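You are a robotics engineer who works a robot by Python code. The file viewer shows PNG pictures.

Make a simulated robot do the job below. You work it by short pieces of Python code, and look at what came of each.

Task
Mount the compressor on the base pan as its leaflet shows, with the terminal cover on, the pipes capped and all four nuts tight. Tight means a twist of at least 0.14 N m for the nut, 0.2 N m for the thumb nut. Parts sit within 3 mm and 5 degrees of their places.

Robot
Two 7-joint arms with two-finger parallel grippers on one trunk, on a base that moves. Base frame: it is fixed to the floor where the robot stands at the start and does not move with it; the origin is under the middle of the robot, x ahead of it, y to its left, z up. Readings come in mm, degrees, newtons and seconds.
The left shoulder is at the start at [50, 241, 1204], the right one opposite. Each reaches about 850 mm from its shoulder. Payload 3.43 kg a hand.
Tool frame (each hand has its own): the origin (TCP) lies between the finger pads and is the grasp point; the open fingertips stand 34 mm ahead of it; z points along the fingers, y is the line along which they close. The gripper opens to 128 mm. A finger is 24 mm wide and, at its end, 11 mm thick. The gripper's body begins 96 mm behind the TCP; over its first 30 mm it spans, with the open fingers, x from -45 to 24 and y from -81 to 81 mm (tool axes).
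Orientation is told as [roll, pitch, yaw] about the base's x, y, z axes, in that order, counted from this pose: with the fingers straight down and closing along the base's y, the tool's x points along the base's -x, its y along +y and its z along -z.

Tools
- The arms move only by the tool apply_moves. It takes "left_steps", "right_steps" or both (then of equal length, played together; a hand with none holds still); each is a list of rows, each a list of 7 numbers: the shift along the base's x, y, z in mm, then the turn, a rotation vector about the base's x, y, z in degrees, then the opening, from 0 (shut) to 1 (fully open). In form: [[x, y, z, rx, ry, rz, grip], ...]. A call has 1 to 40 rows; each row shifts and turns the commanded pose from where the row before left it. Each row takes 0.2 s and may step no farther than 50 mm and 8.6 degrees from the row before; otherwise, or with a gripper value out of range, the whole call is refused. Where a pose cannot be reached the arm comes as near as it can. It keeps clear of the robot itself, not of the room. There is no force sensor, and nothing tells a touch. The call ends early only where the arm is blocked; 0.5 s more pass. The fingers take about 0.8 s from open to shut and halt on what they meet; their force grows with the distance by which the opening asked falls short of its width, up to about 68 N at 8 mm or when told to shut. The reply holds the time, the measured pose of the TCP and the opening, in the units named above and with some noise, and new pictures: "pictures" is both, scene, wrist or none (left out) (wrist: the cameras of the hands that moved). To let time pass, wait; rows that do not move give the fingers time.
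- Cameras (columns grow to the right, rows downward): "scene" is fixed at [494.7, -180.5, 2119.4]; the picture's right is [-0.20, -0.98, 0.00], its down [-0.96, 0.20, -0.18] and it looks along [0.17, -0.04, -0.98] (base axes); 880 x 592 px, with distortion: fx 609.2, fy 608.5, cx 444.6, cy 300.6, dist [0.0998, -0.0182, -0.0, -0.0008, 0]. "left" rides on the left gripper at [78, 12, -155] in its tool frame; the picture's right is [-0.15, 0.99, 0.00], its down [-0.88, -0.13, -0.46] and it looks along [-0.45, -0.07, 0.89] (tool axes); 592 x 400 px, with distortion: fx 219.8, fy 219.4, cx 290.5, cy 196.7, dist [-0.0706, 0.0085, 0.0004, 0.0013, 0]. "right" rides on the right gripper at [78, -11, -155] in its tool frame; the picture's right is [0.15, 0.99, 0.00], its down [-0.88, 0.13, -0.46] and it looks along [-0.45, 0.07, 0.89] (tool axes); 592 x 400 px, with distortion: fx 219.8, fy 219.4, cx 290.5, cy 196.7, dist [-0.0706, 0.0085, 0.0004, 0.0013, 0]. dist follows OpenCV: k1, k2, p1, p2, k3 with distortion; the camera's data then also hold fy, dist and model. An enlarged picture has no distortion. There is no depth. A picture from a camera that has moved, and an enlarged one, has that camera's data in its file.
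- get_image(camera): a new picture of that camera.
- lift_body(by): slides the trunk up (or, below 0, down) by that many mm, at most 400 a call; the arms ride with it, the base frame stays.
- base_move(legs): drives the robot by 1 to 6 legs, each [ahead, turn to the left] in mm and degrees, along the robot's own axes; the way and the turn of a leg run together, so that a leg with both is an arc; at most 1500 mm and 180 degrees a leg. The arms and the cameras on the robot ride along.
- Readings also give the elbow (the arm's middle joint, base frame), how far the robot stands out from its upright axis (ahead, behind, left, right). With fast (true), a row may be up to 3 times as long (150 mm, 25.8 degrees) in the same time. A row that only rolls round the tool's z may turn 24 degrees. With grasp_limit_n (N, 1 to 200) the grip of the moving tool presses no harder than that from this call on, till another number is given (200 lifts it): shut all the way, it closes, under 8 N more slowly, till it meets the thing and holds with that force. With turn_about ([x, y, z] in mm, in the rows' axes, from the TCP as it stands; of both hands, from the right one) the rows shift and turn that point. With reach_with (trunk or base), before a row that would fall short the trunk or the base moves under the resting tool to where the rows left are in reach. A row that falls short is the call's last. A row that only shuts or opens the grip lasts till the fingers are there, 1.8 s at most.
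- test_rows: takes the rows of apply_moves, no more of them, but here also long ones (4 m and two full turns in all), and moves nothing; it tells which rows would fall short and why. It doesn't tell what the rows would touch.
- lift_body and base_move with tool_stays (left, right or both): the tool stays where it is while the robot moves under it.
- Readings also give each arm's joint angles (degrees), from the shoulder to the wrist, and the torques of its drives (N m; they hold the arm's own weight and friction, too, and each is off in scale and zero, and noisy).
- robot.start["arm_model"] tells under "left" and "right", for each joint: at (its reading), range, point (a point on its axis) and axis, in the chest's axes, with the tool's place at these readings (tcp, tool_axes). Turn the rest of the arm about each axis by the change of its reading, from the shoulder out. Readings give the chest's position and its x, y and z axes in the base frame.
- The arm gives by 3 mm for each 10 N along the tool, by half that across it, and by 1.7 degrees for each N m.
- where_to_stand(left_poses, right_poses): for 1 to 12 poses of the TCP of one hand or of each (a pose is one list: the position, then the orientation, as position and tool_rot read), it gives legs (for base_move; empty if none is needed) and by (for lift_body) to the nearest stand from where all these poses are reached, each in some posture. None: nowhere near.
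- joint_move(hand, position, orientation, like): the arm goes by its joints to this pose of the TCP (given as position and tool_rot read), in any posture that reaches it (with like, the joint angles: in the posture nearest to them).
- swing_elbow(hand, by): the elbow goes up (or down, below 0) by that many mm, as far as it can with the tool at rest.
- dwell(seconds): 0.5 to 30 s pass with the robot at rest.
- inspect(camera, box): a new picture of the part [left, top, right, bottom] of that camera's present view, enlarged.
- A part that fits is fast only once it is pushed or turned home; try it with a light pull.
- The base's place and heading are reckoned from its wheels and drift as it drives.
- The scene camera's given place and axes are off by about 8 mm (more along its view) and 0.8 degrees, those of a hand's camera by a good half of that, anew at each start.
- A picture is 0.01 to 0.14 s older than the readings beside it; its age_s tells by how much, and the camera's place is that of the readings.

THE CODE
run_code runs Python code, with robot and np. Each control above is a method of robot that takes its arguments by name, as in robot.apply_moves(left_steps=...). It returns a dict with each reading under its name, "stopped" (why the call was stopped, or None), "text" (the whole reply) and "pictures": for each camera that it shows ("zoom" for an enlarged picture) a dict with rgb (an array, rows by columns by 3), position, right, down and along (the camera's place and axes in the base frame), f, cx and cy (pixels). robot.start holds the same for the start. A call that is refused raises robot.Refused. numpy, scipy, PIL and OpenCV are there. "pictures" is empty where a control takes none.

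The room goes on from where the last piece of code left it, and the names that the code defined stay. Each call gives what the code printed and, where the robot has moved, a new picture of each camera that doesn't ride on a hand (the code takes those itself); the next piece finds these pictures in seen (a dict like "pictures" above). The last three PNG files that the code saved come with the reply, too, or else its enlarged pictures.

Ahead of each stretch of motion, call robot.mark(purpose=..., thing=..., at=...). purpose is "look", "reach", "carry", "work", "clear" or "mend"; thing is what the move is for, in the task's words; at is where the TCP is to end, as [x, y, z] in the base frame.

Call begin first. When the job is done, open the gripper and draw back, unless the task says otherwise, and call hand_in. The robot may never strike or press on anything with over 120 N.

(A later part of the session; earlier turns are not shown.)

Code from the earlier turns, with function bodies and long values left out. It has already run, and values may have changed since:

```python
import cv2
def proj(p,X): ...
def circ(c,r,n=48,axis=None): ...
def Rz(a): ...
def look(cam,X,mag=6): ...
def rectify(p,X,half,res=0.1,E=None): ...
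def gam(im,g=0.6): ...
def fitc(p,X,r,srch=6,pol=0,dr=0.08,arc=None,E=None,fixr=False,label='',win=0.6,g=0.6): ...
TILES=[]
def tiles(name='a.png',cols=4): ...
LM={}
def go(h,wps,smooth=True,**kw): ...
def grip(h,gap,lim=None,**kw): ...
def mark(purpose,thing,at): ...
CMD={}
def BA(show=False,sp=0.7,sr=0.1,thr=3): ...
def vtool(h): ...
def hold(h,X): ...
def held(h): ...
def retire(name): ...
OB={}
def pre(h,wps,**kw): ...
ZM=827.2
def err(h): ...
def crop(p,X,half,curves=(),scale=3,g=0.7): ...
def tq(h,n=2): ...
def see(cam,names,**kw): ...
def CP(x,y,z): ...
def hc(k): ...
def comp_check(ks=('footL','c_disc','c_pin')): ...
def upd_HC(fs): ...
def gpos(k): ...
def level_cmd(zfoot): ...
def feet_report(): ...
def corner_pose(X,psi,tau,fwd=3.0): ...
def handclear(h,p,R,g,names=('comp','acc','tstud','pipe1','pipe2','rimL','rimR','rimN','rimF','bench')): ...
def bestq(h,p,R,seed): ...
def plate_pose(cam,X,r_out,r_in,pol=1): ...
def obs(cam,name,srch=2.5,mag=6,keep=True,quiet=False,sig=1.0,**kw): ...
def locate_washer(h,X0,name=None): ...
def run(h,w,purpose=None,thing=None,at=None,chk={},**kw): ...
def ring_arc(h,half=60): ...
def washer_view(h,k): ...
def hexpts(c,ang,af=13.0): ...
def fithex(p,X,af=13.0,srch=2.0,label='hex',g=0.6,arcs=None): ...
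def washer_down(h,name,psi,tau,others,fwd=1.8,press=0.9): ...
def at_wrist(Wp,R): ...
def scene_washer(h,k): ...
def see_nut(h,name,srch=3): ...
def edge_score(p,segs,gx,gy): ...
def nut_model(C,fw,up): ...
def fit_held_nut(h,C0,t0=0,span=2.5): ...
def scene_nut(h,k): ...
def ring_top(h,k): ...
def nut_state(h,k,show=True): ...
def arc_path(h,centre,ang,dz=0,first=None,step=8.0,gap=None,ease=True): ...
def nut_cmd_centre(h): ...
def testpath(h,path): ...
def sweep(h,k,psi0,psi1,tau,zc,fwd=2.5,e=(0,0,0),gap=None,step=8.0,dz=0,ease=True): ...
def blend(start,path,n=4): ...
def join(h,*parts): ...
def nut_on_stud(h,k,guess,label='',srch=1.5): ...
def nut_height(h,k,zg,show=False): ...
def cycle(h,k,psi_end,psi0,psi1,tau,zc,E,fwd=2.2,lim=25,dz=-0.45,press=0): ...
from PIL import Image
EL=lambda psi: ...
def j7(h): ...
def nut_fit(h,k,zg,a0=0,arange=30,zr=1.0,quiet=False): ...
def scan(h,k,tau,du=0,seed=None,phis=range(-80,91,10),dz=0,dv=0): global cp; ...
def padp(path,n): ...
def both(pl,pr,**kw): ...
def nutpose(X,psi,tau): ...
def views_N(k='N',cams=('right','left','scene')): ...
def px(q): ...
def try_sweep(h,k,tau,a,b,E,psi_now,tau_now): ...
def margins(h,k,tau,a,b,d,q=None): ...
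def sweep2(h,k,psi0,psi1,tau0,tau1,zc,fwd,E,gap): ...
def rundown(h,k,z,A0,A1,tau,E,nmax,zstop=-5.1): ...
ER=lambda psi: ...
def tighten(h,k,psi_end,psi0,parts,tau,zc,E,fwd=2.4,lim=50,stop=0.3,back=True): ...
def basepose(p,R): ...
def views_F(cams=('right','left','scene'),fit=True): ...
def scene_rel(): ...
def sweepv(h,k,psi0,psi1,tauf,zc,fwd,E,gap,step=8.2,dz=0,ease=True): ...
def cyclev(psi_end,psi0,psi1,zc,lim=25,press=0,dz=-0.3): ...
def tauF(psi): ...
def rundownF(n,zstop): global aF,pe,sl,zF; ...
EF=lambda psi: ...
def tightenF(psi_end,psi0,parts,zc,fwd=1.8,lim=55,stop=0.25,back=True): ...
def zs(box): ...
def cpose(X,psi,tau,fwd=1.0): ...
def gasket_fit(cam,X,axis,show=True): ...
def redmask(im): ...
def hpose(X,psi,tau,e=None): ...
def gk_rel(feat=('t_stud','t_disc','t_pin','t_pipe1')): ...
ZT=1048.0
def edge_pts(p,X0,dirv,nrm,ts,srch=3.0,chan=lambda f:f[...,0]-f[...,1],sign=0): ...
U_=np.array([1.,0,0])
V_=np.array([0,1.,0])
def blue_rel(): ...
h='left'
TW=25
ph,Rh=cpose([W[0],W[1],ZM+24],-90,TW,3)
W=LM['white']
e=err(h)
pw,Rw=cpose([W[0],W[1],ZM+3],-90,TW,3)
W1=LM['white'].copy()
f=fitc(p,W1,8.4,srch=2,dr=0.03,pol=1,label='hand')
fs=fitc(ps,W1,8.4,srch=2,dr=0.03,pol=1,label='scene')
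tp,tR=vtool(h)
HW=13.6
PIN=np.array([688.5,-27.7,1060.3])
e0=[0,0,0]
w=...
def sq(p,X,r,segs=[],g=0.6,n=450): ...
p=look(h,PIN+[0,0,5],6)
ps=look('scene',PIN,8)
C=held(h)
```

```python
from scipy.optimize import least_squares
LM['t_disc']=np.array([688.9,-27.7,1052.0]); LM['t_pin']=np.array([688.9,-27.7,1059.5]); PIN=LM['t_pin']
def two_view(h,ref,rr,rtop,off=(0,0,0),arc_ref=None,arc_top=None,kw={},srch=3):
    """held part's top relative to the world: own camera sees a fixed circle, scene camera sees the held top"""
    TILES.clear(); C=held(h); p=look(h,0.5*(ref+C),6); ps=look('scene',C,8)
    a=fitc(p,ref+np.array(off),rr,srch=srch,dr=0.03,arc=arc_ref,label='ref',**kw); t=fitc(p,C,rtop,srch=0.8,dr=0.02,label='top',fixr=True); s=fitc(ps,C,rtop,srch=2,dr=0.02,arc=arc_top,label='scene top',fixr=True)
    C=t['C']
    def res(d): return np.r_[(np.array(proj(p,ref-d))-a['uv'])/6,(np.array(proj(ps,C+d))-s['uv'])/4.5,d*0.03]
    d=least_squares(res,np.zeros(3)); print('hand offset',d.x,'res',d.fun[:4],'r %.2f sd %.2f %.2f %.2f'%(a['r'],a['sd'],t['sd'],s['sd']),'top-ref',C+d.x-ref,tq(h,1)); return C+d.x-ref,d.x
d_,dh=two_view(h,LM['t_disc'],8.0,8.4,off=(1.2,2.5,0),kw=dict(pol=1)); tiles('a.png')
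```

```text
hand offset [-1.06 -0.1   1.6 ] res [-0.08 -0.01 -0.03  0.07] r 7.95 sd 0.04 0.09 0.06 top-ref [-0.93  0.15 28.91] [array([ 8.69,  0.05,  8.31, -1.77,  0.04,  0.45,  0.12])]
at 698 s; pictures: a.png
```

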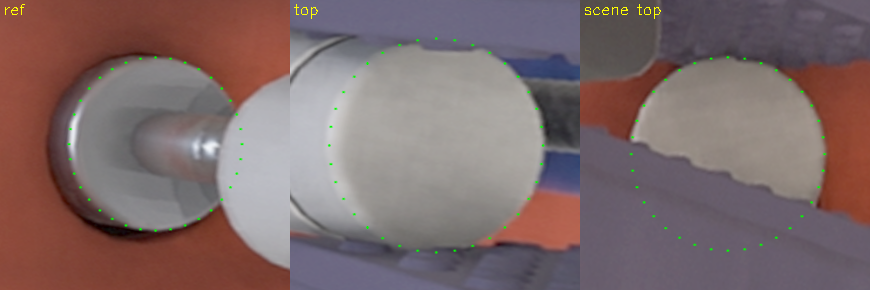

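```python
go(h,[(CMD[h][0]+[0.9,-0.15,-6.6],None,None,2.5)])
d_,dh=two_view(h,LM['t_disc'],8.0,8.4,off=(1.0,1.5,0),kw=dict(pol=1)); tiles('a.png')
p=look(h,PIN+[0,0,5],6); ps=look('scene',PIN,8); C=held(h)
Image.fromarray(np.hstack([sq(p,PIN+[0,0,2],150,[],n=500),sq(ps,PIN+[0,-8,10],130,[],n=500)])).save('b.png')
```

```text
left tcp [ 689.13  -20.53 1100.4 ] tip [ 689.04  -34.89 1069.59] rpy [ -0.1 -25.  -90.1] gap 15.9 | meas-cmd [-1.15  0.2   0.81] [ 0.    0.09 -0.14] q [ 116   31 -101  105  121  -64  -20] chest z 1202.2
hand offset [-0.6   1.04  1.21] res [-0.12 -0.02 -0.05  0.11] r 7.97 sd 0.03 0.10 0.07 top-ref [ 0.7   0.31 22.65] [array([ 8.35, -0.49,  8.56, -1.95,  0.12,  0.47,  0.06])]
at 699 s; pictures: scene, a.png, b.png
```

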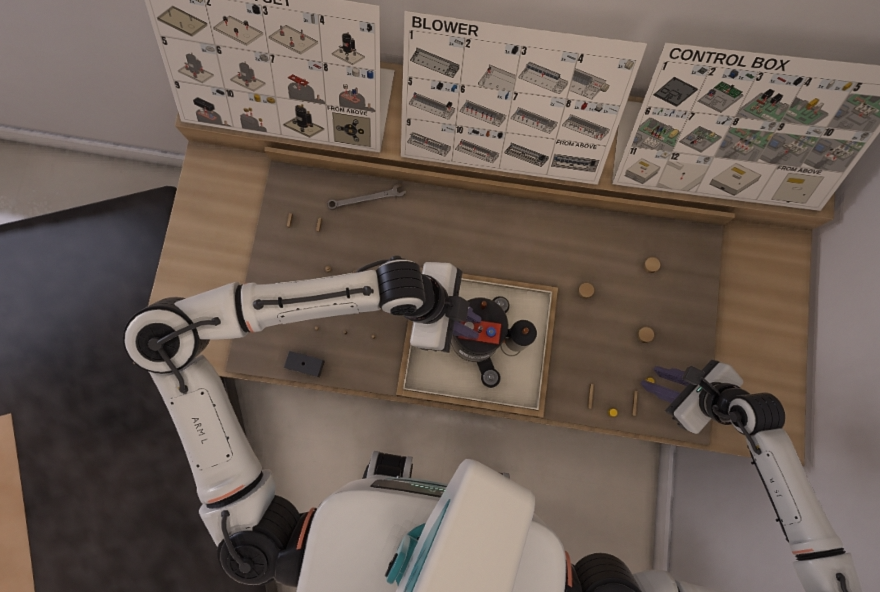

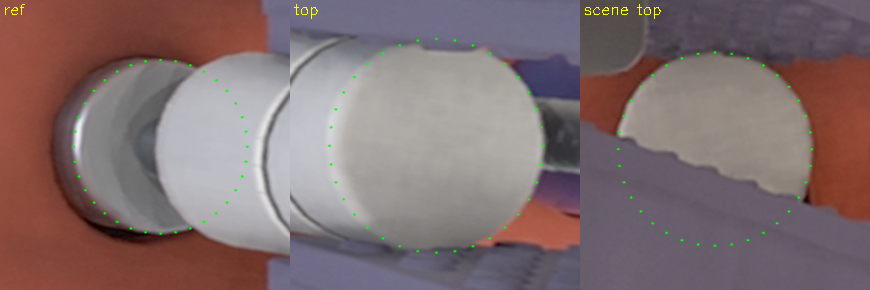

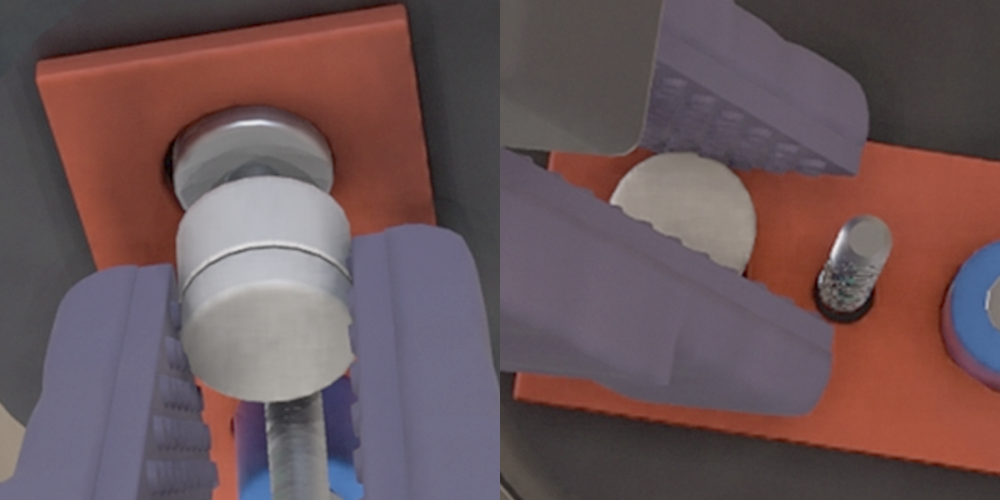

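```python
p0=CMD[h][0]; go(h,[(p0+[-0.5,-0.2,-1.2],None,None,1.2),(p0+[-0.5,-0.2,-7],None,None,2)])
def wviews():
    p=look(h,PIN+[0,0,5],6); ps=look('scene',PIN,8)
    Image.fromarray(np.hstack([sq(p,PIN+[0,0,-2],150,[],n=500),sq(ps,PIN+[0,-8,10],130,[],n=500)])).save('b.png')
    G=np.array([688.7,-11.7,ZT+2]); e=edge_pts(p,G,U_,V_,np.arange(-12,12.1,3),srch=5,sign=-1); print('gasket end seen at',np.median(e),'held',held(h),err(h),tq(h,1))
wviews()
```

```text
left tcp [ 687.92  -21.6  1094.  ] tip [ 687.84  -35.97 1063.19] rpy [ -0.1 -25.  -90.1] gap 15.9 | meas-cmd [-1.85 -0.68  1.41] [ 0.    0.09 -0.14] q [ 115   31 -101  106  120  -63  -20] chest z 1202.2
gasket end seen at 4.549999999999965 held [ 689.26  -27.42 1065.08] [ 0.28  0.58 -1.2 ] [array([ 8.43,  0.03,  8.55, -1.3 ,  0.19,  0.52,  0.04])]
at 701 s; pictures: scene, b.png
```

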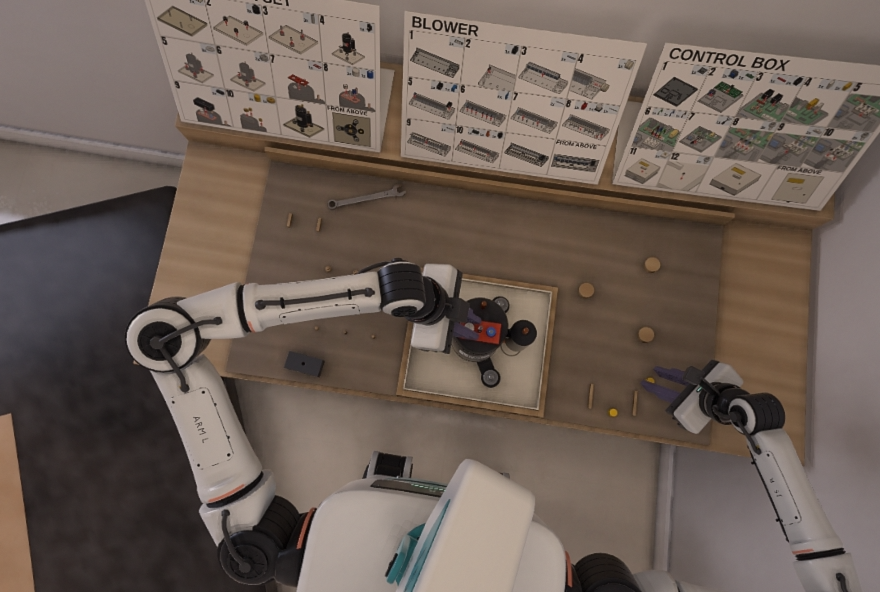

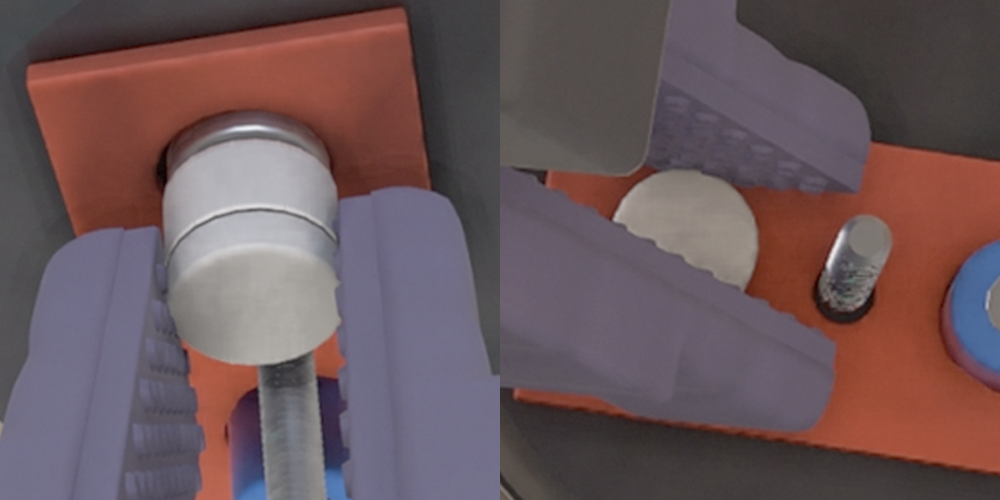

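```python
p0=CMD[h][0].copy(); mark('work','white terminal cap',p0+[0,0,-2.2]); go(h,[(p0+[0,0,-7.5],None,None,2)]); wviews()
```

```text
left tcp [ 689.11  -21.06 1091.5 ] tip [ 689.08  -35.65 1060.79] rpy [ -0.1 -25.4 -89.9] gap 15.9 | meas-cmd [-0.66 -0.14  6.41] [-0.4   0.09  0.06] q [ 115   31 -101  106  120  -63  -20] chest z 1202.7
gasket end seen at 2.7999999999999723 held [ 688.57  -27.35 1065.49] [-0.37  0.85  6.65] [array([ 6.21, -1.45,  2.29, -0.1 , -0.46, -0.24,  0.02])]
at 702 s; pictures: scene, b.png
```

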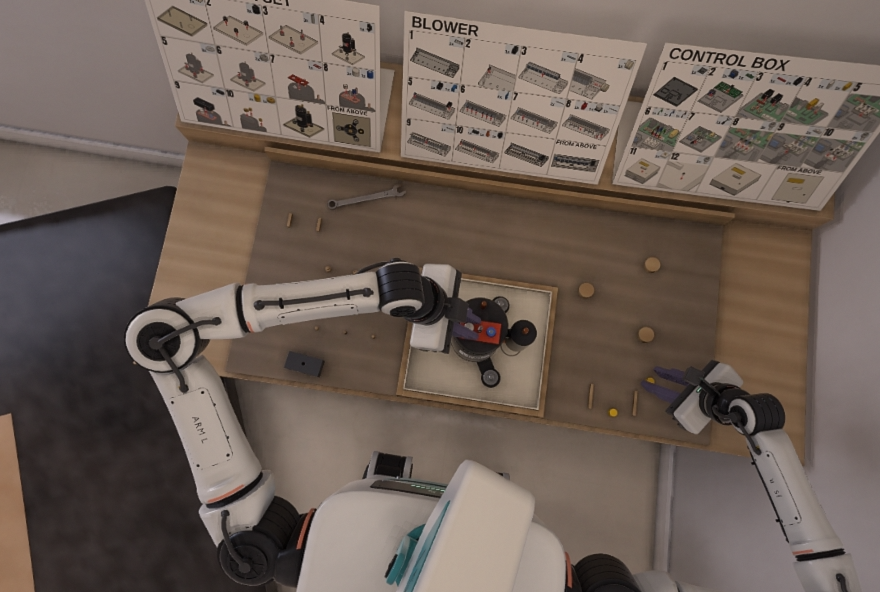

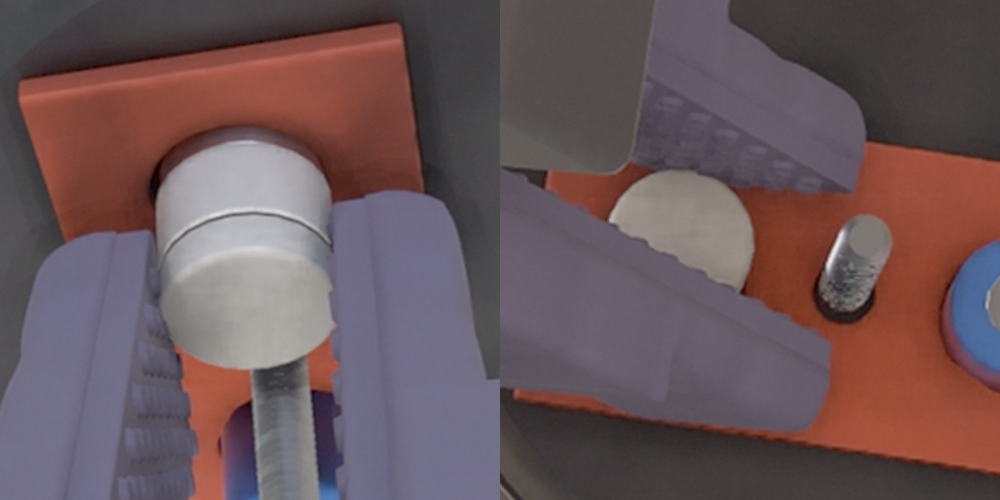

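```python
im_b=np.array(Image.open('b.png'))[:,:500]
p1=CMD[h][0].copy(); go(h,[(p1+[0,0,5.3+2.2],None,None,2.5)]); wviews()
Image.fromarray(np.hstack([im_b,np.array(Image.open('b.png'))])).save('b.png')
```

```text
left tcp [ 689.18  -21.25 1091.5 ] tip [ 689.11  -35.73 1060.74] rpy [ -0.2 -25.2 -89.8] gap 15.9 | meas-cmd [-0.6  -0.33 -1.09] [-0.2   0.18  0.12] q [ 115   31 -101  106  120  -63  -20] chest z 1202.5
gasket end seen at 0.7499999999999796 held [ 688.74  -28.61 1066.48] [-0.14 -0.49  0.16] [array([ 9.72, -0.43,  9.41, -1.77,  0.15,  0.16,  0.14])]
at 703 s; pictures: scene, b.png
```

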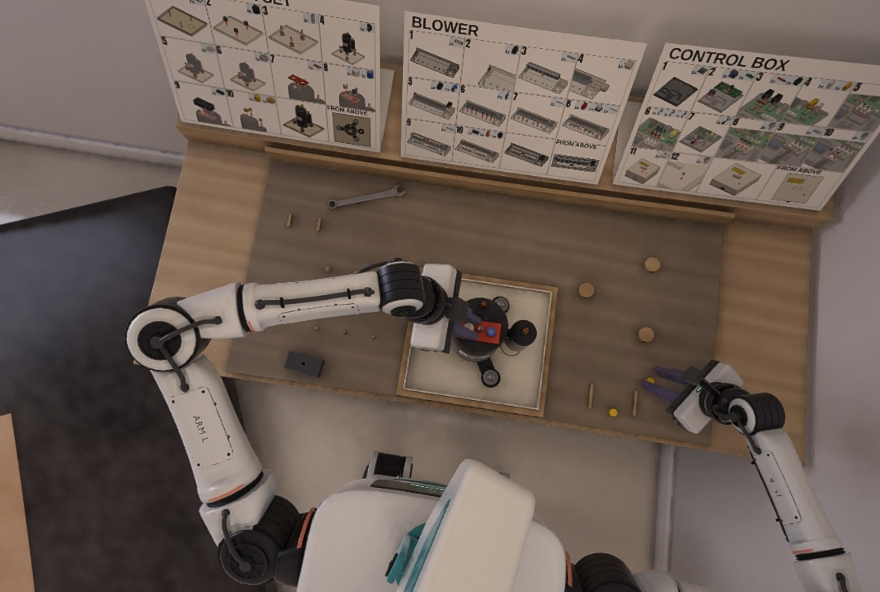

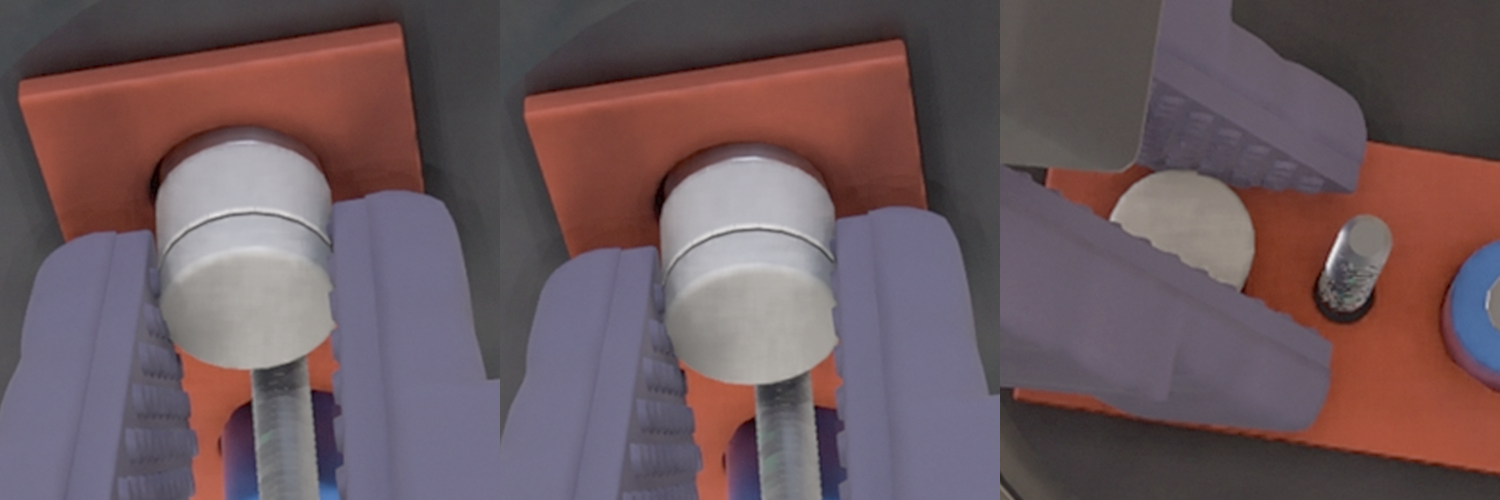

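```python
go(h,[(CMD[h][0]+[0,0,1.3],None,None,1.5)]); wviews()
Image.fromarray(np.hstack([im_b,np.array(Image.open('b.png'))])).save('b.png')
```

```text
left tcp [ 689.18  -21.25 1091.5 ] tip [ 689.11  -35.67 1060.71] rpy [ -0.2 -25.1 -89.8] gap 15.9 | meas-cmd [-0.6  -0.33 -2.39] [-0.1   0.18  0.12] q [ 115   31 -101  106  120  -63  -20] chest z 1202.6
gasket end seen at 0.5999999999999801 held [ 688.77  -28.7  1066.54] [-0.13 -0.63 -1.07] [array([10.22, -0.02, 10.9 , -2.66,  0.43,  0.53, -0.02])]
at 704 s; pictures: scene, b.png
```

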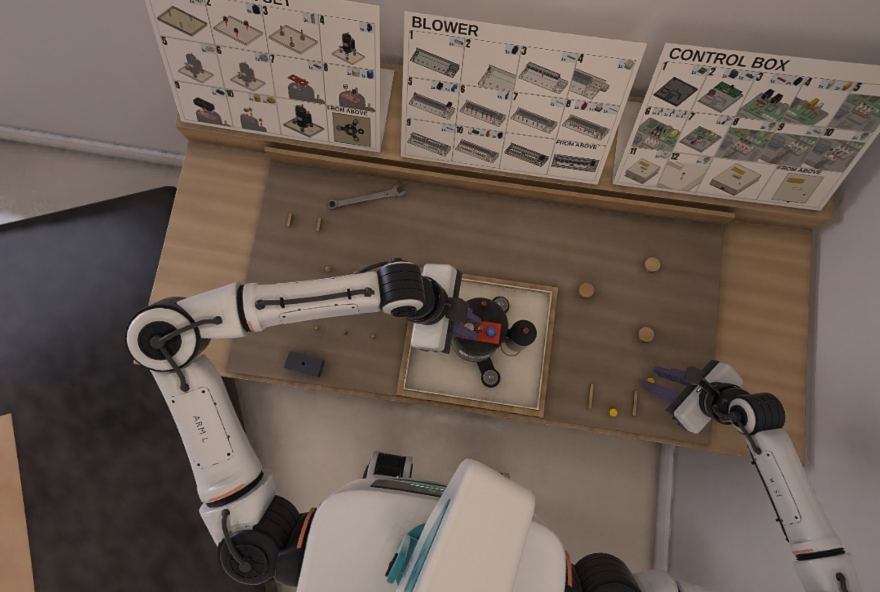

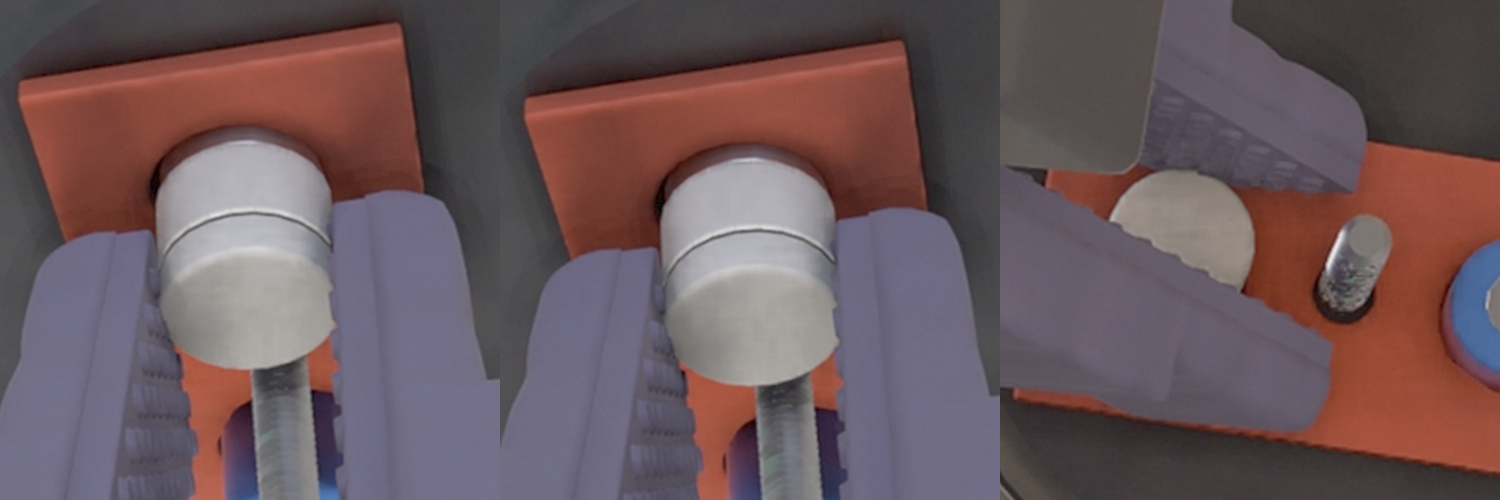

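```python
CV=LM['cover']; ps=look('scene',CV,8); im,e1,e2,n=rectify(ps,CV,50,0.12); Image.fromarray(gam(im,0.5)).save('a.png'); print(CV,n)
```

```text
[592.3  291.68 854.16] 417
at 704 s; pictures: a.png
```

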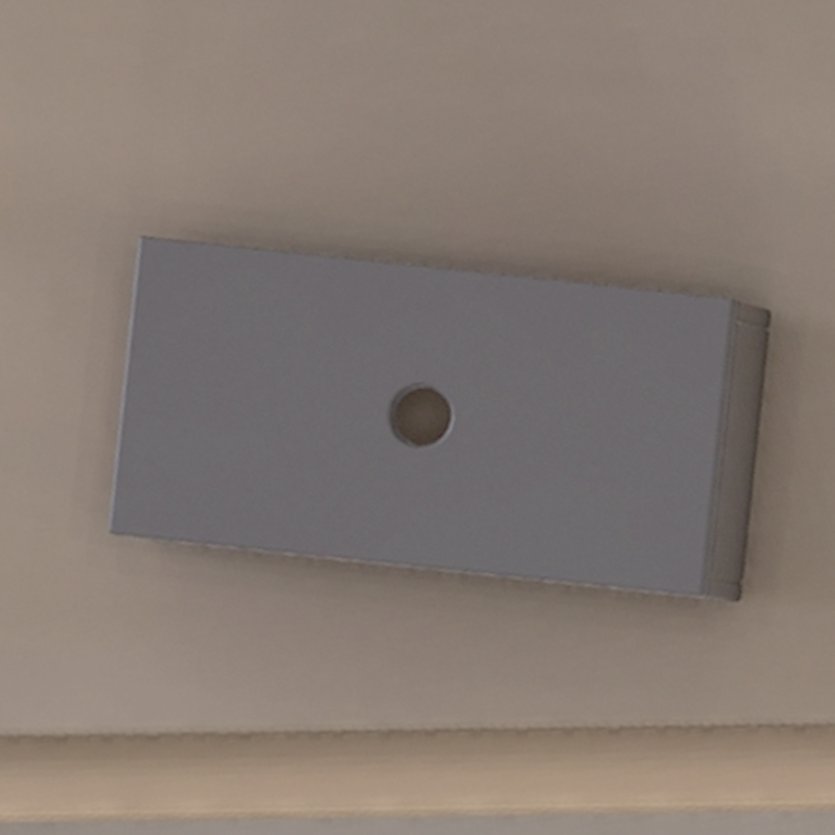

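```python
OB['white']=('cyl',np.array([688.9,-27.7]),8.4,1050,1065.6); OB['blue']=('cyl',np.array([688.7,-67.7]),8,1048,1063); OB.pop('cover'); PV=-96
pL,RL,_=CMD[h]; ph,Rh=cpose([CV[0],CV[1],CV[2]+12],PV,TW,5)
w=[(pL-RL[:,2]*25+[0,0,8],RL,24,14),([672,90,1110],RL,40),([600,285,980],Rh,50),(ph,Rh,50,18)]
t=pre(h,w); assert 'every row' in t['text']
mark('clear','white terminal cap',w[0][0]); grip(h,23,lim=200)
run(h,w,'reach','terminal cover',cpose([CV[0],CV[1],CV[2]-11],PV,TW,5)[0])
TILES.clear(); see(h,['cover','thumb']); BA(); CV=LM['cover']; e=err(h); tp,tR=vtool(h); print(CV,e,'corner',Rz(-PV)@(tp+tR@[11.5,0,34]-CV))
ps=look('scene',[688,-47,1050],8); Image.fromarray(gam(rectify(ps,np.array([688.5,-47.5,1050]),45,0.15)[0],0.6)).save('b.png'); Image.fromarray(gam(look(h,CV,3)['rgb'],0.6)).save('a.png')
```

```text
near: fing-white 2.7@1, fing-tstud 8.0@0, fing-comp 10.2@0, fing-pipe1 12.6@0, fing-blue 17.3@0 of 18
  ik err 0.0 margin 20 end q [ 101   91 -118  120  106  -67  -75]
18 rows: every row is in reach
left tcp [ 688.51  -21.18 1094.9 ] tip [ 688.44  -35.6  1064.11] rpy [ -0.2 -25.1 -89.8] gap 22.6 | meas-cmd [-1.26 -0.25  1.01] [-0.1   0.18  0.12] q [ 115   31 -100  106  120  -63  -20] chest z 1202.8
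near: fing-white 2.7@1, fing-tstud 8.0@0, fing-comp 10.2@0, fing-pipe1 12.6@0, fing-blue 17.3@0 of 18
  ik err 0.0 margin 20 end q [ 100   91 -118  120  106  -67  -75]
18 rows: every row is in reach
left tcp [592.1  299.31 900.9 ] tip [590.59 285.13 870.04] rpy [  0.  -24.8 -96.1] gap 49.9 | meas-cmd [-1.13 -1.26 -0.93] [ 0.2  -0.02 -0.1 ] q [  96   91 -114  120  106  -66  -74] chest z 1203.9
BA rms 0.24 n 373 
[592.29 291.67 854.16] [ 0.3  -0.35 -0.6 ] corner [-4.76  0.4  11.39]
at 709 s; pictures: scene, b.png, a.png
```

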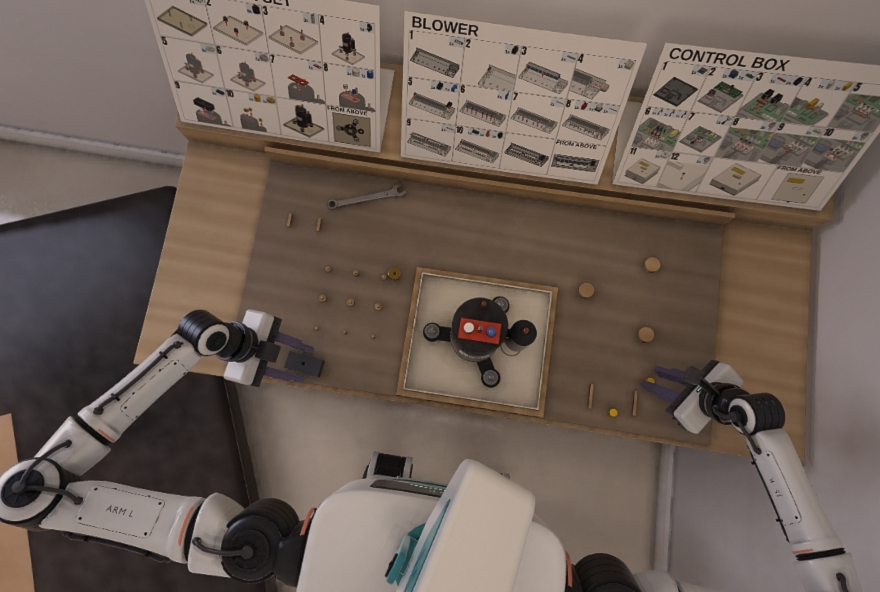

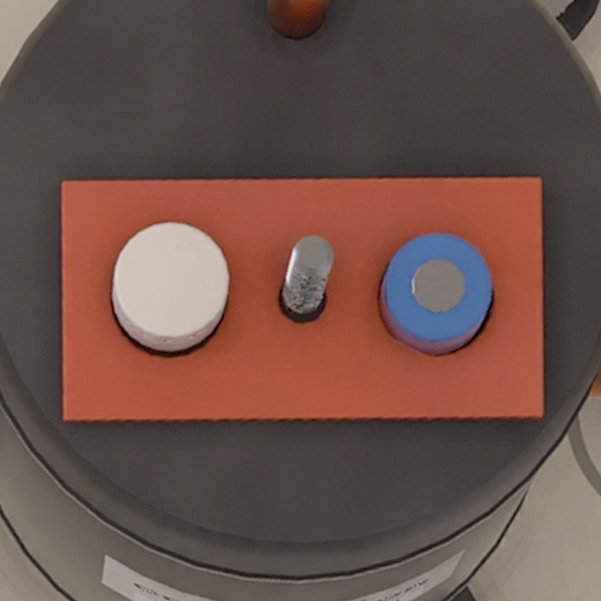

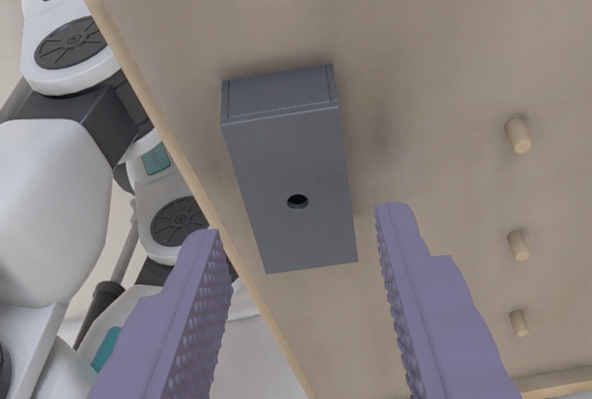

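```python
pw,Rw=cpose([CV[0],CV[1],CV[2]-11],PV,TW,5)
run(h,[(pw-e+[0,0,9],Rw,44,9),(pw-e,None,None,6)],'reach','terminal cover',pw); C0=CV.copy(); TILES.clear(); see(h,['cover','thumb']); BA(); retire('cover')
grip(h,0,lim=22); TILES.clear(); see(h,['thumb']); BA(); TILES.clear()
p=look(h,C0,6); f=fitc(p,C0,3.7,srch=2,pol=-1,label='hand'); ps=look('scene',C0,8); fs=fitc(ps,C0,3.7,srch=2,label='scene'); print(f['C']-C0,f['r'],fs['C']-C0,fs['r'])
hold(h,f['C']); tp,tR=vtool(h); print('in tool',(held(h)-tp)@tR); tiles('a.png')
STUD=np.array([689.6,-47.6,1089.5]); e0=[0,0,0.8]; PV2=-89.55
w=[(CMD[h][0]+[0,0,35],None,None,18),(*hpose([635,190,1060],-93,TW,e0),None),(*hpose([682,30,1135],PV2,TW,e0),None,30),(*hpose(STUD+[0,6,22+14],PV2,TW,e0),None,14),(*hpose(STUD+[0,0,12],PV2,TW,e0),None,7)]
t=pre(h,w)
```

```text
near: fing-bench 12.5@5 of 5
  ik err 0.0 margin 24 end q [  94   89 -116  118  105  -62  -76]
5 rows: every row is in reach
left tcp [591.56 301.67 879.4 ] tip [590.04 287.43 848.56] rpy [  0.  -24.9 -96.1] gap 43.7 | meas-cmd [-1.37  0.75 -0.03] [ 0.1  -0.01 -0.1 ] q [  93   90 -115  118  105  -62  -76] chest z 1203.9
BA rms 0.24 n 375 
left tcp [591.46 301.63 879.2 ] tip [589.94 287.4  848.36] rpy [  0.  -24.9 -96.1] gap 35.6 | meas-cmd [-1.46  0.71 -0.23] [ 0.1  -0.01 -0.1 ] q [  93   90 -115  118  105  -62  -76] chest z 1203.9
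BA rms 0.24 n 376 
[-0.61 -0.23  0.  ] 3.576137440008614 [-0.79 -0.2   0.  ] 3.7677217015362863
in tool [ 1.81 -0.86 27.25]
near: fing-bench 12.5@0, fing-tstud 13.4@24, fing-pipe1 14.2@24 of 24
  ik err 0.0 margin 20 end q [115  28 -95 102 120 -68 -17]
24 rows: every row is in reach
at 711 s; pictures: scene, a.png
```

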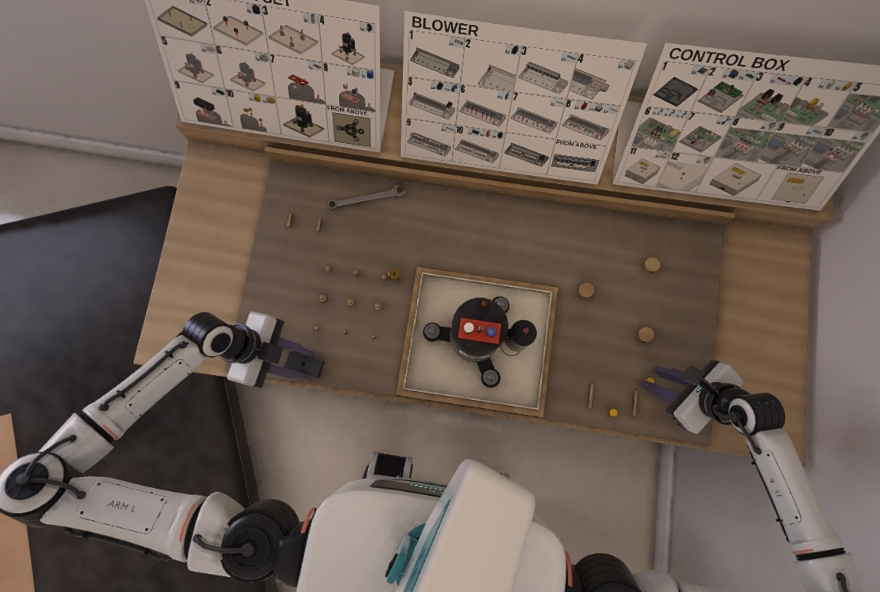

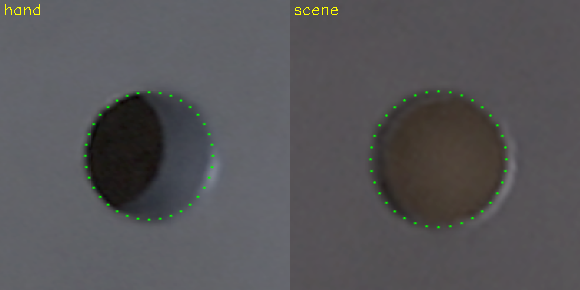

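```python
run(h,w,'carry','terminal cover onto the compressor',hpose([STUD[0],STUD[1],1072.5],PV2,TW,[0,0,0])[0])
def cover_rel():
    TILES.clear(); C=held(h); ps=look('scene',C,8); p=look(h,C+[0,22,-15],5)
    s=fitc(ps,C,3.7,srch=3,dr=0.03,label='scene hole',win=0.3); a=edge_pts(ps,s['C']+18*U_,V_,U_,np.arange(-33,-20,2.),chan=lambda f:f.mean(-1),srch=2)
    G=np.array([688.9,-11.7,ZT+2]); e=np.median(edge_pts(p,G,U_,V_,np.arange(-12,12.1,3),srch=6,sign=-1)); 
    print('hole',s['C'],'r %.2f sd %.2f'%(s['r'],s['sd']),'hole-stud',s['C']-STUD,'pred',C-STUD,'gasket end',e,tq(h,1))
    Image.fromarray(np.hstack([sq(p,C+[0,22,-18],170,[],n=500),sq(ps,C,170,[circ(STUD,2.15)],n=500,g=0.5),cv2.resize(TILES[0],(500,500))])).save('b.png'); return s['C']-STUD,e
d_,e_=cover_rel()
```

```text
near: fing-bench 12.5@0, fing-tstud 13.4@24, fing-pipe1 14.2@24 of 24
  ik err 0.0 margin 20 end q [115  28 -95 102 120 -68 -17]
24 rows: every row is in reach
left tcp [ 688.01  -36.69 1127.4 ] tip [ 688.11  -51.06 1096.59] rpy [  0.  -25.  -89.6] gap 35.6 | meas-cmd [-2.37  1.03  1.24] [ 0.   -0.   -0.05] q [ 119   28 -100  102  124  -65  -19] chest z 1202.7
hole [ 688.67  -46.95 1101.33] r 3.49 sd 0.04 hole-stud [-0.93  0.65 11.83] pred [-0.19  0.75 11.83] gasket end 1.3999999999999737 [array([ 8.46, -0.08,  8.05, -2.26,  0.11,  0.42,  0.01])]
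at 716 s; pictures: scene, b.png
```

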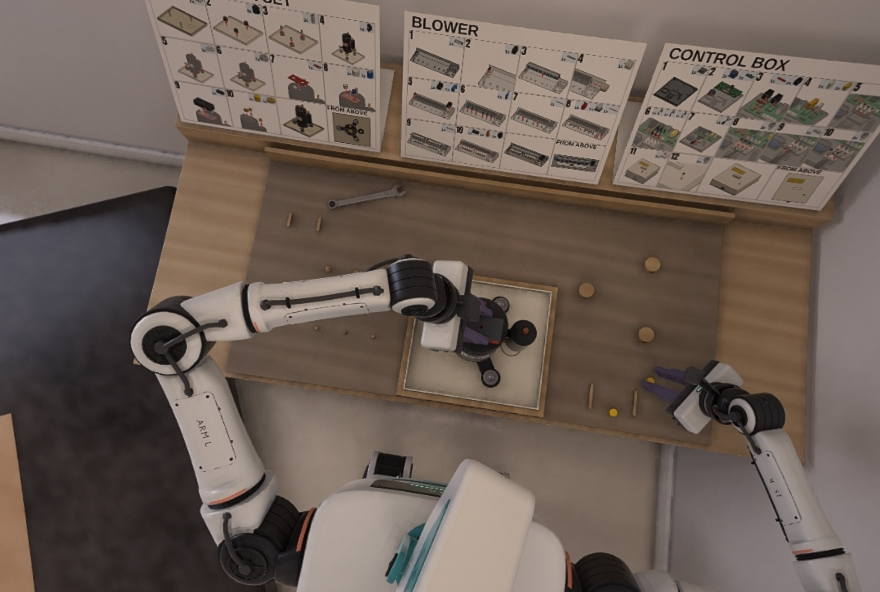

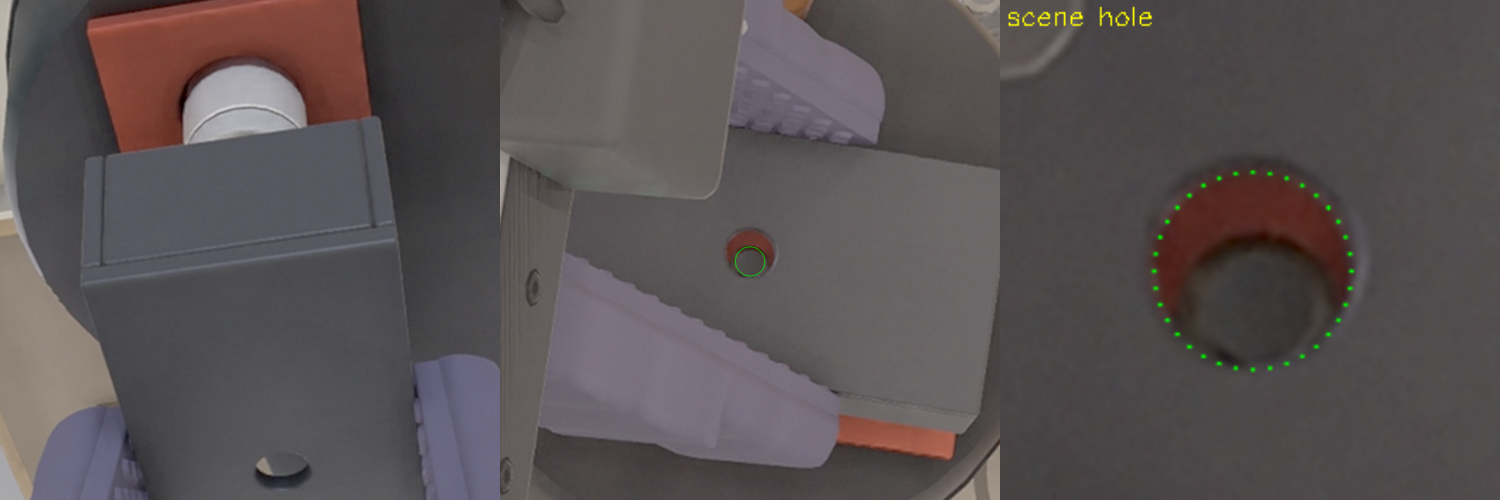

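```python
go(h,[(CMD[h][0]+[0.4,-0.6,-7.8],None,None,2.5)]); d_,e_=cover_rel()
```

```text
left tcp [ 689.55  -38.26 1118.5 ] tip [ 689.65  -52.63 1087.69] rpy [  0.  -25.  -89.6] gap 35.6 | meas-cmd [-1.24  0.06  0.14] [ 0.   -0.   -0.05] q [ 118   28 -100  103  123  -64  -19] chest z 1202.7
hole [ 689.06  -48.33 1092.53] r 3.42 sd 0.04 hole-stud [-0.54 -0.73  3.03] pred [-0.64  0.13  3.03] gasket end 2.39999999999997 [array([ 8.72,  0.28,  8.36, -2.23,  0.09,  0.42,  0.08])]
at 718 s; pictures: scene, b.png
```

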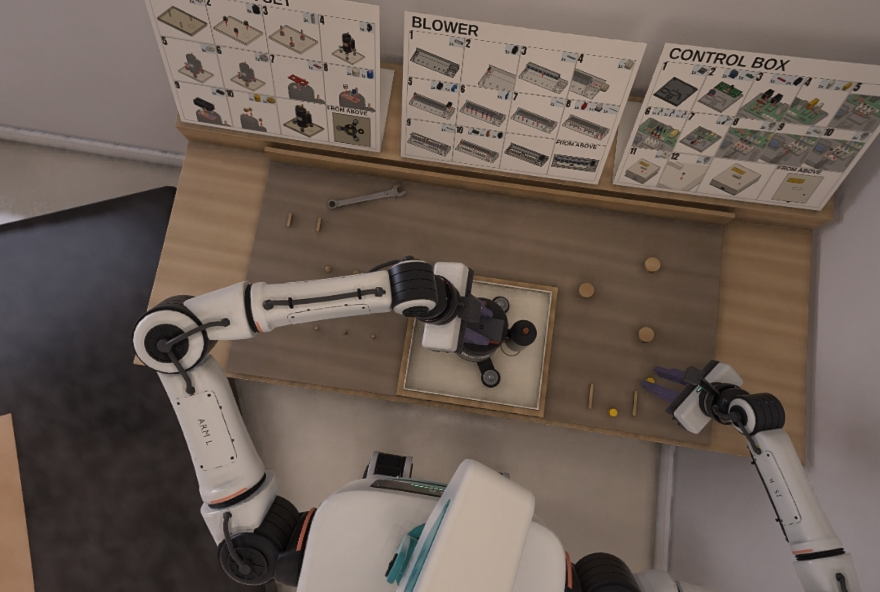

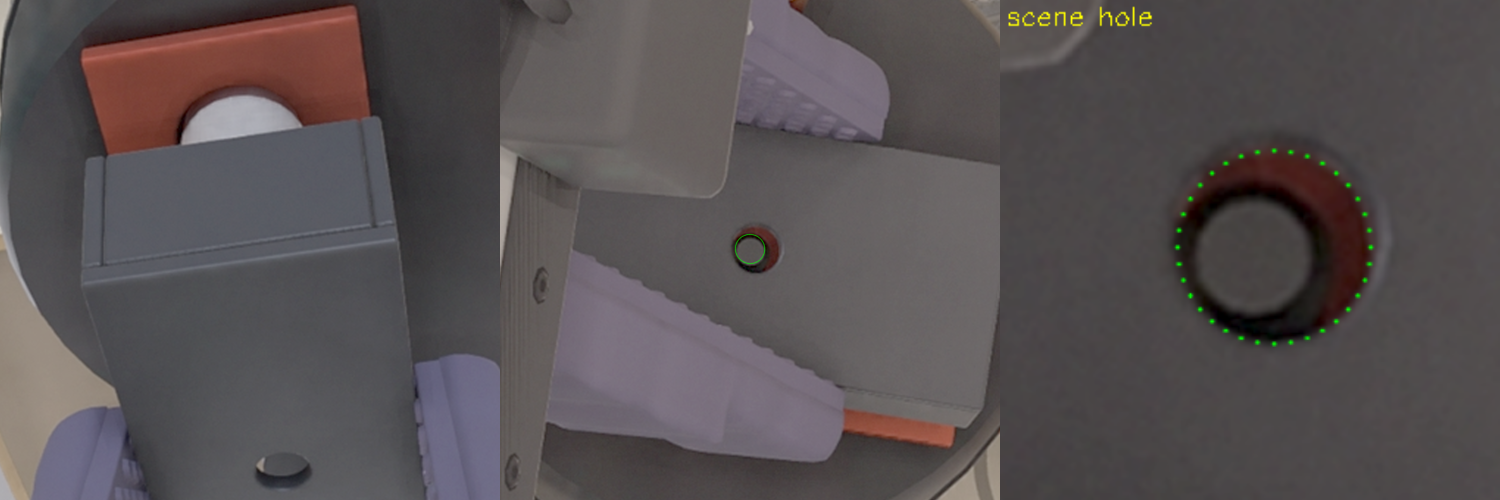

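```python
p0=CMD[h][0].copy(); go(h,[(p0+[0.1,0.5,-1.5],None,None,1.3),(p0+[0.1,0.5,-6],None,None,2.2),(p0+[0.1,0.5,-17.5],None,None,4)]); print(tq(h),held(h))
def cview():
    C=held(h); ps=look('scene',C,8); p=look(h,C+[0,25,-15],5)
    Image.fromarray(np.hstack([sq(p,C+[0,28,-18],170,[],n=600),sq(ps,C,200,[],n=600,g=0.5)])).save('b.png')
cview()
```

```text
left tcp [ 690.08  -38.28 1101.5 ] tip [ 690.13  -52.65 1070.69] rpy [ -0.1 -25.  -89.6] gap 35.6 | meas-cmd [-0.8  -0.46  0.64] [-0.    0.09 -0.09] q [ 116   28 -101  104  121  -63  -19] chest z 1202.7
[array([ 8.72,  0.28,  8.36, -2.23,  0.09,  0.42,  0.08]), array([ 8.93,  0.18,  8.23, -1.66, -0.21,  0.43,  0.11])] [ 689.3   -47.96 1075.28]
at 720 s; pictures: scene, b.png
```

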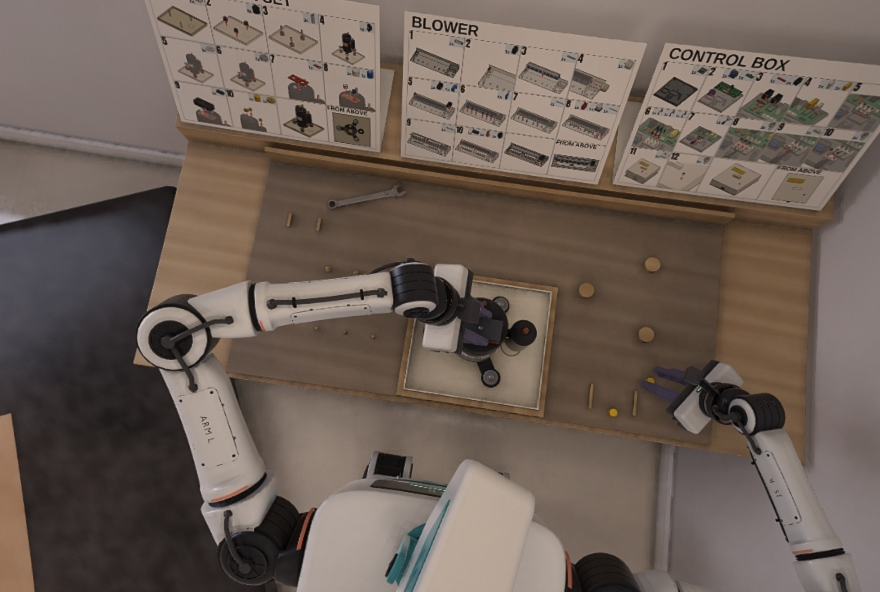

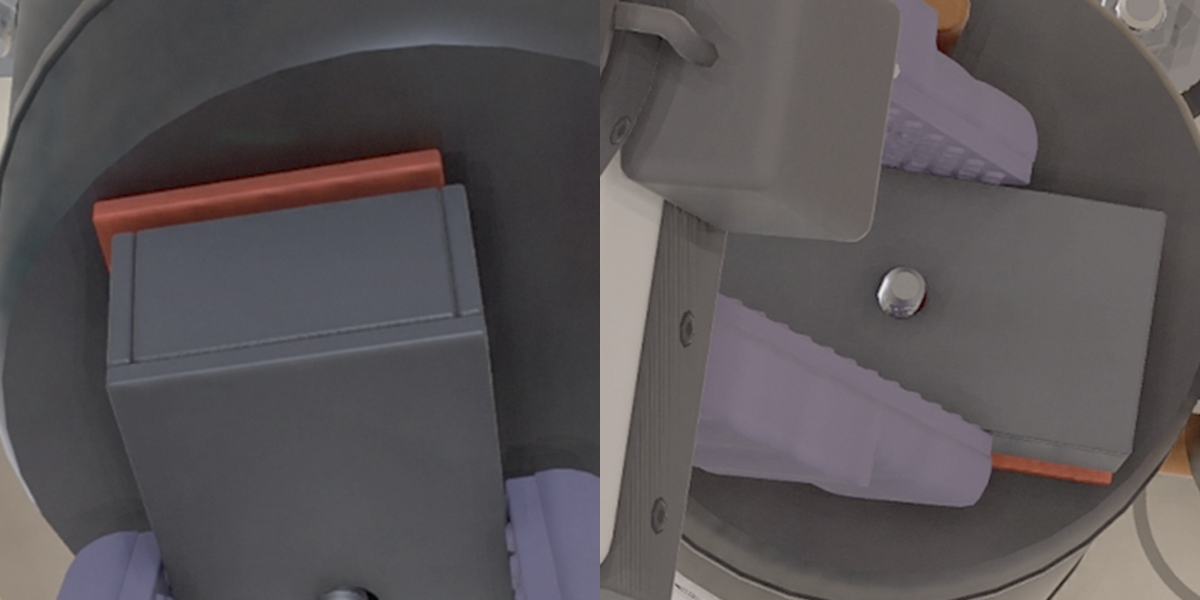

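```python
p0=CMD[h][0].copy(); go(h,[(p0+[-0.7,0.3,-1.8],None,None,1.5),(p0+[-0.7,0.3,-5.5],None,None,2)]); print(tq(h),held(h)); cview()
```

```text
left tcp [ 690.4  -37.1 1098.7] tip [ 690.74  -51.46 1067.89] rpy [  0.4 -25.  -89.6] gap 35.6 | meas-cmd [0.22 0.42 3.34] [ 0.   -0.36  0.12] q [ 117   28 -102  104  121  -62  -19] chest z 1202.6
[array([ 8.93,  0.18,  8.23, -1.66, -0.21,  0.43,  0.11]), array([ 6.66, -0.15,  5.89, -0.76,  0.13,  0.01,  0.08])] [ 690.6   -46.59 1072.56]
at 721 s; pictures: scene, b.png
```

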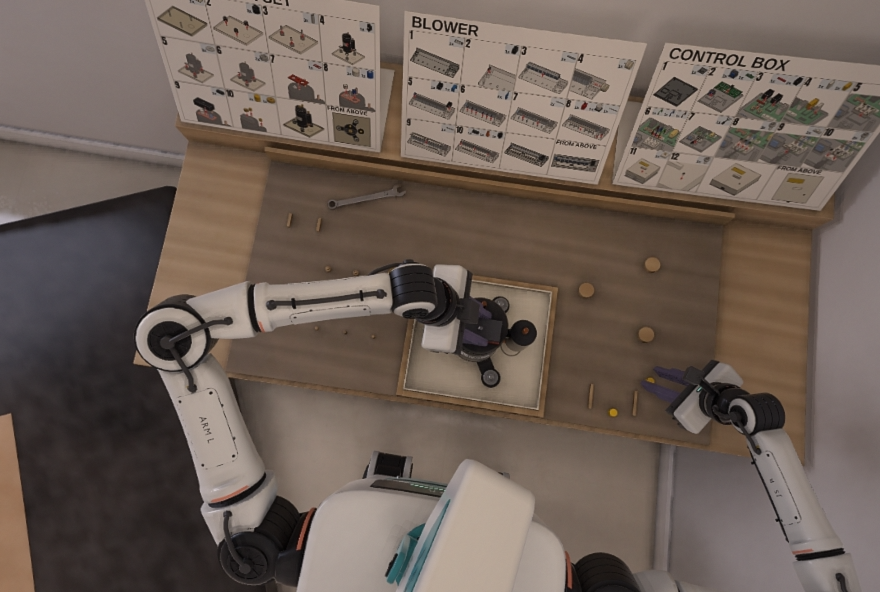

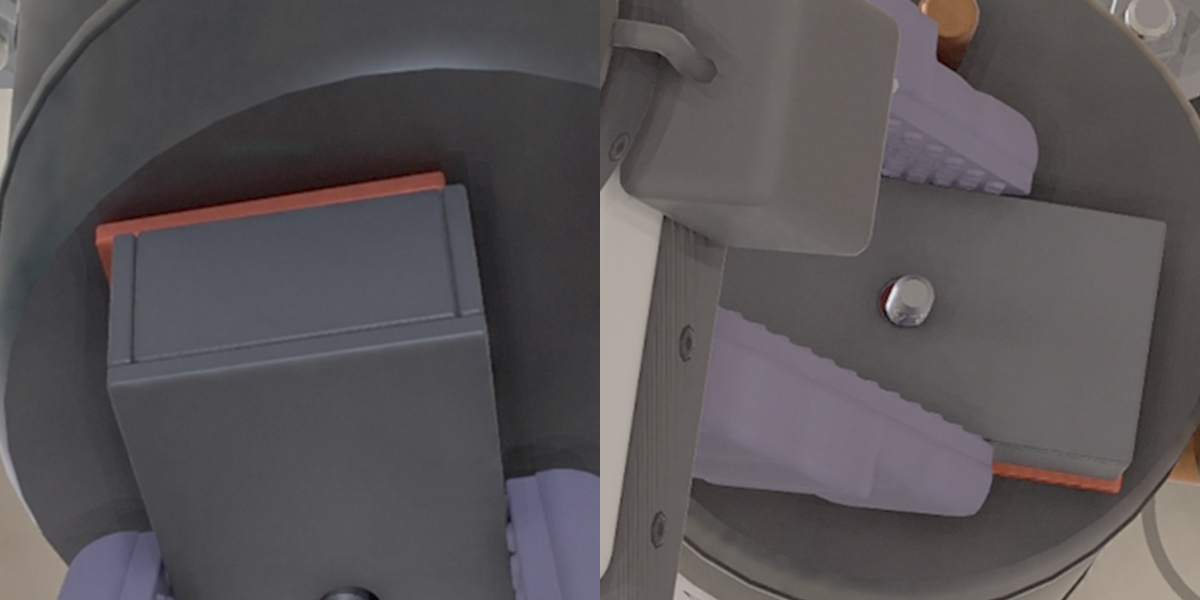

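```python
p0=CMD[h][0].copy(); go(h,[(p0+[-0.3,0,3.6],None,None,2),(p0+[-1.7,-0.2,3.8],None,None,1.2),(p0+[-1.7,-0.2,0.8],None,None,1.8)]); print(tq(h),held(h)); cview()
```

```text
left tcp [ 688.57  -39.37 1098.3 ] tip [ 688.9   -53.73 1067.49] rpy [  0.4 -25.  -89.6] gap 35.6 | meas-cmd [ 0.08 -1.64  2.14] [ 0.   -0.36  0.12] q [ 117   28 -102  105  121  -62  -18] chest z 1202.6
[array([ 6.66, -0.15,  5.89, -0.76,  0.13,  0.01,  0.08]), array([ 6.86, -0.89,  6.76, -0.71,  0.64, -0.17, -0.01])] [ 688.84  -48.1  1072.37]
at 723 s; pictures: scene, b.png
```

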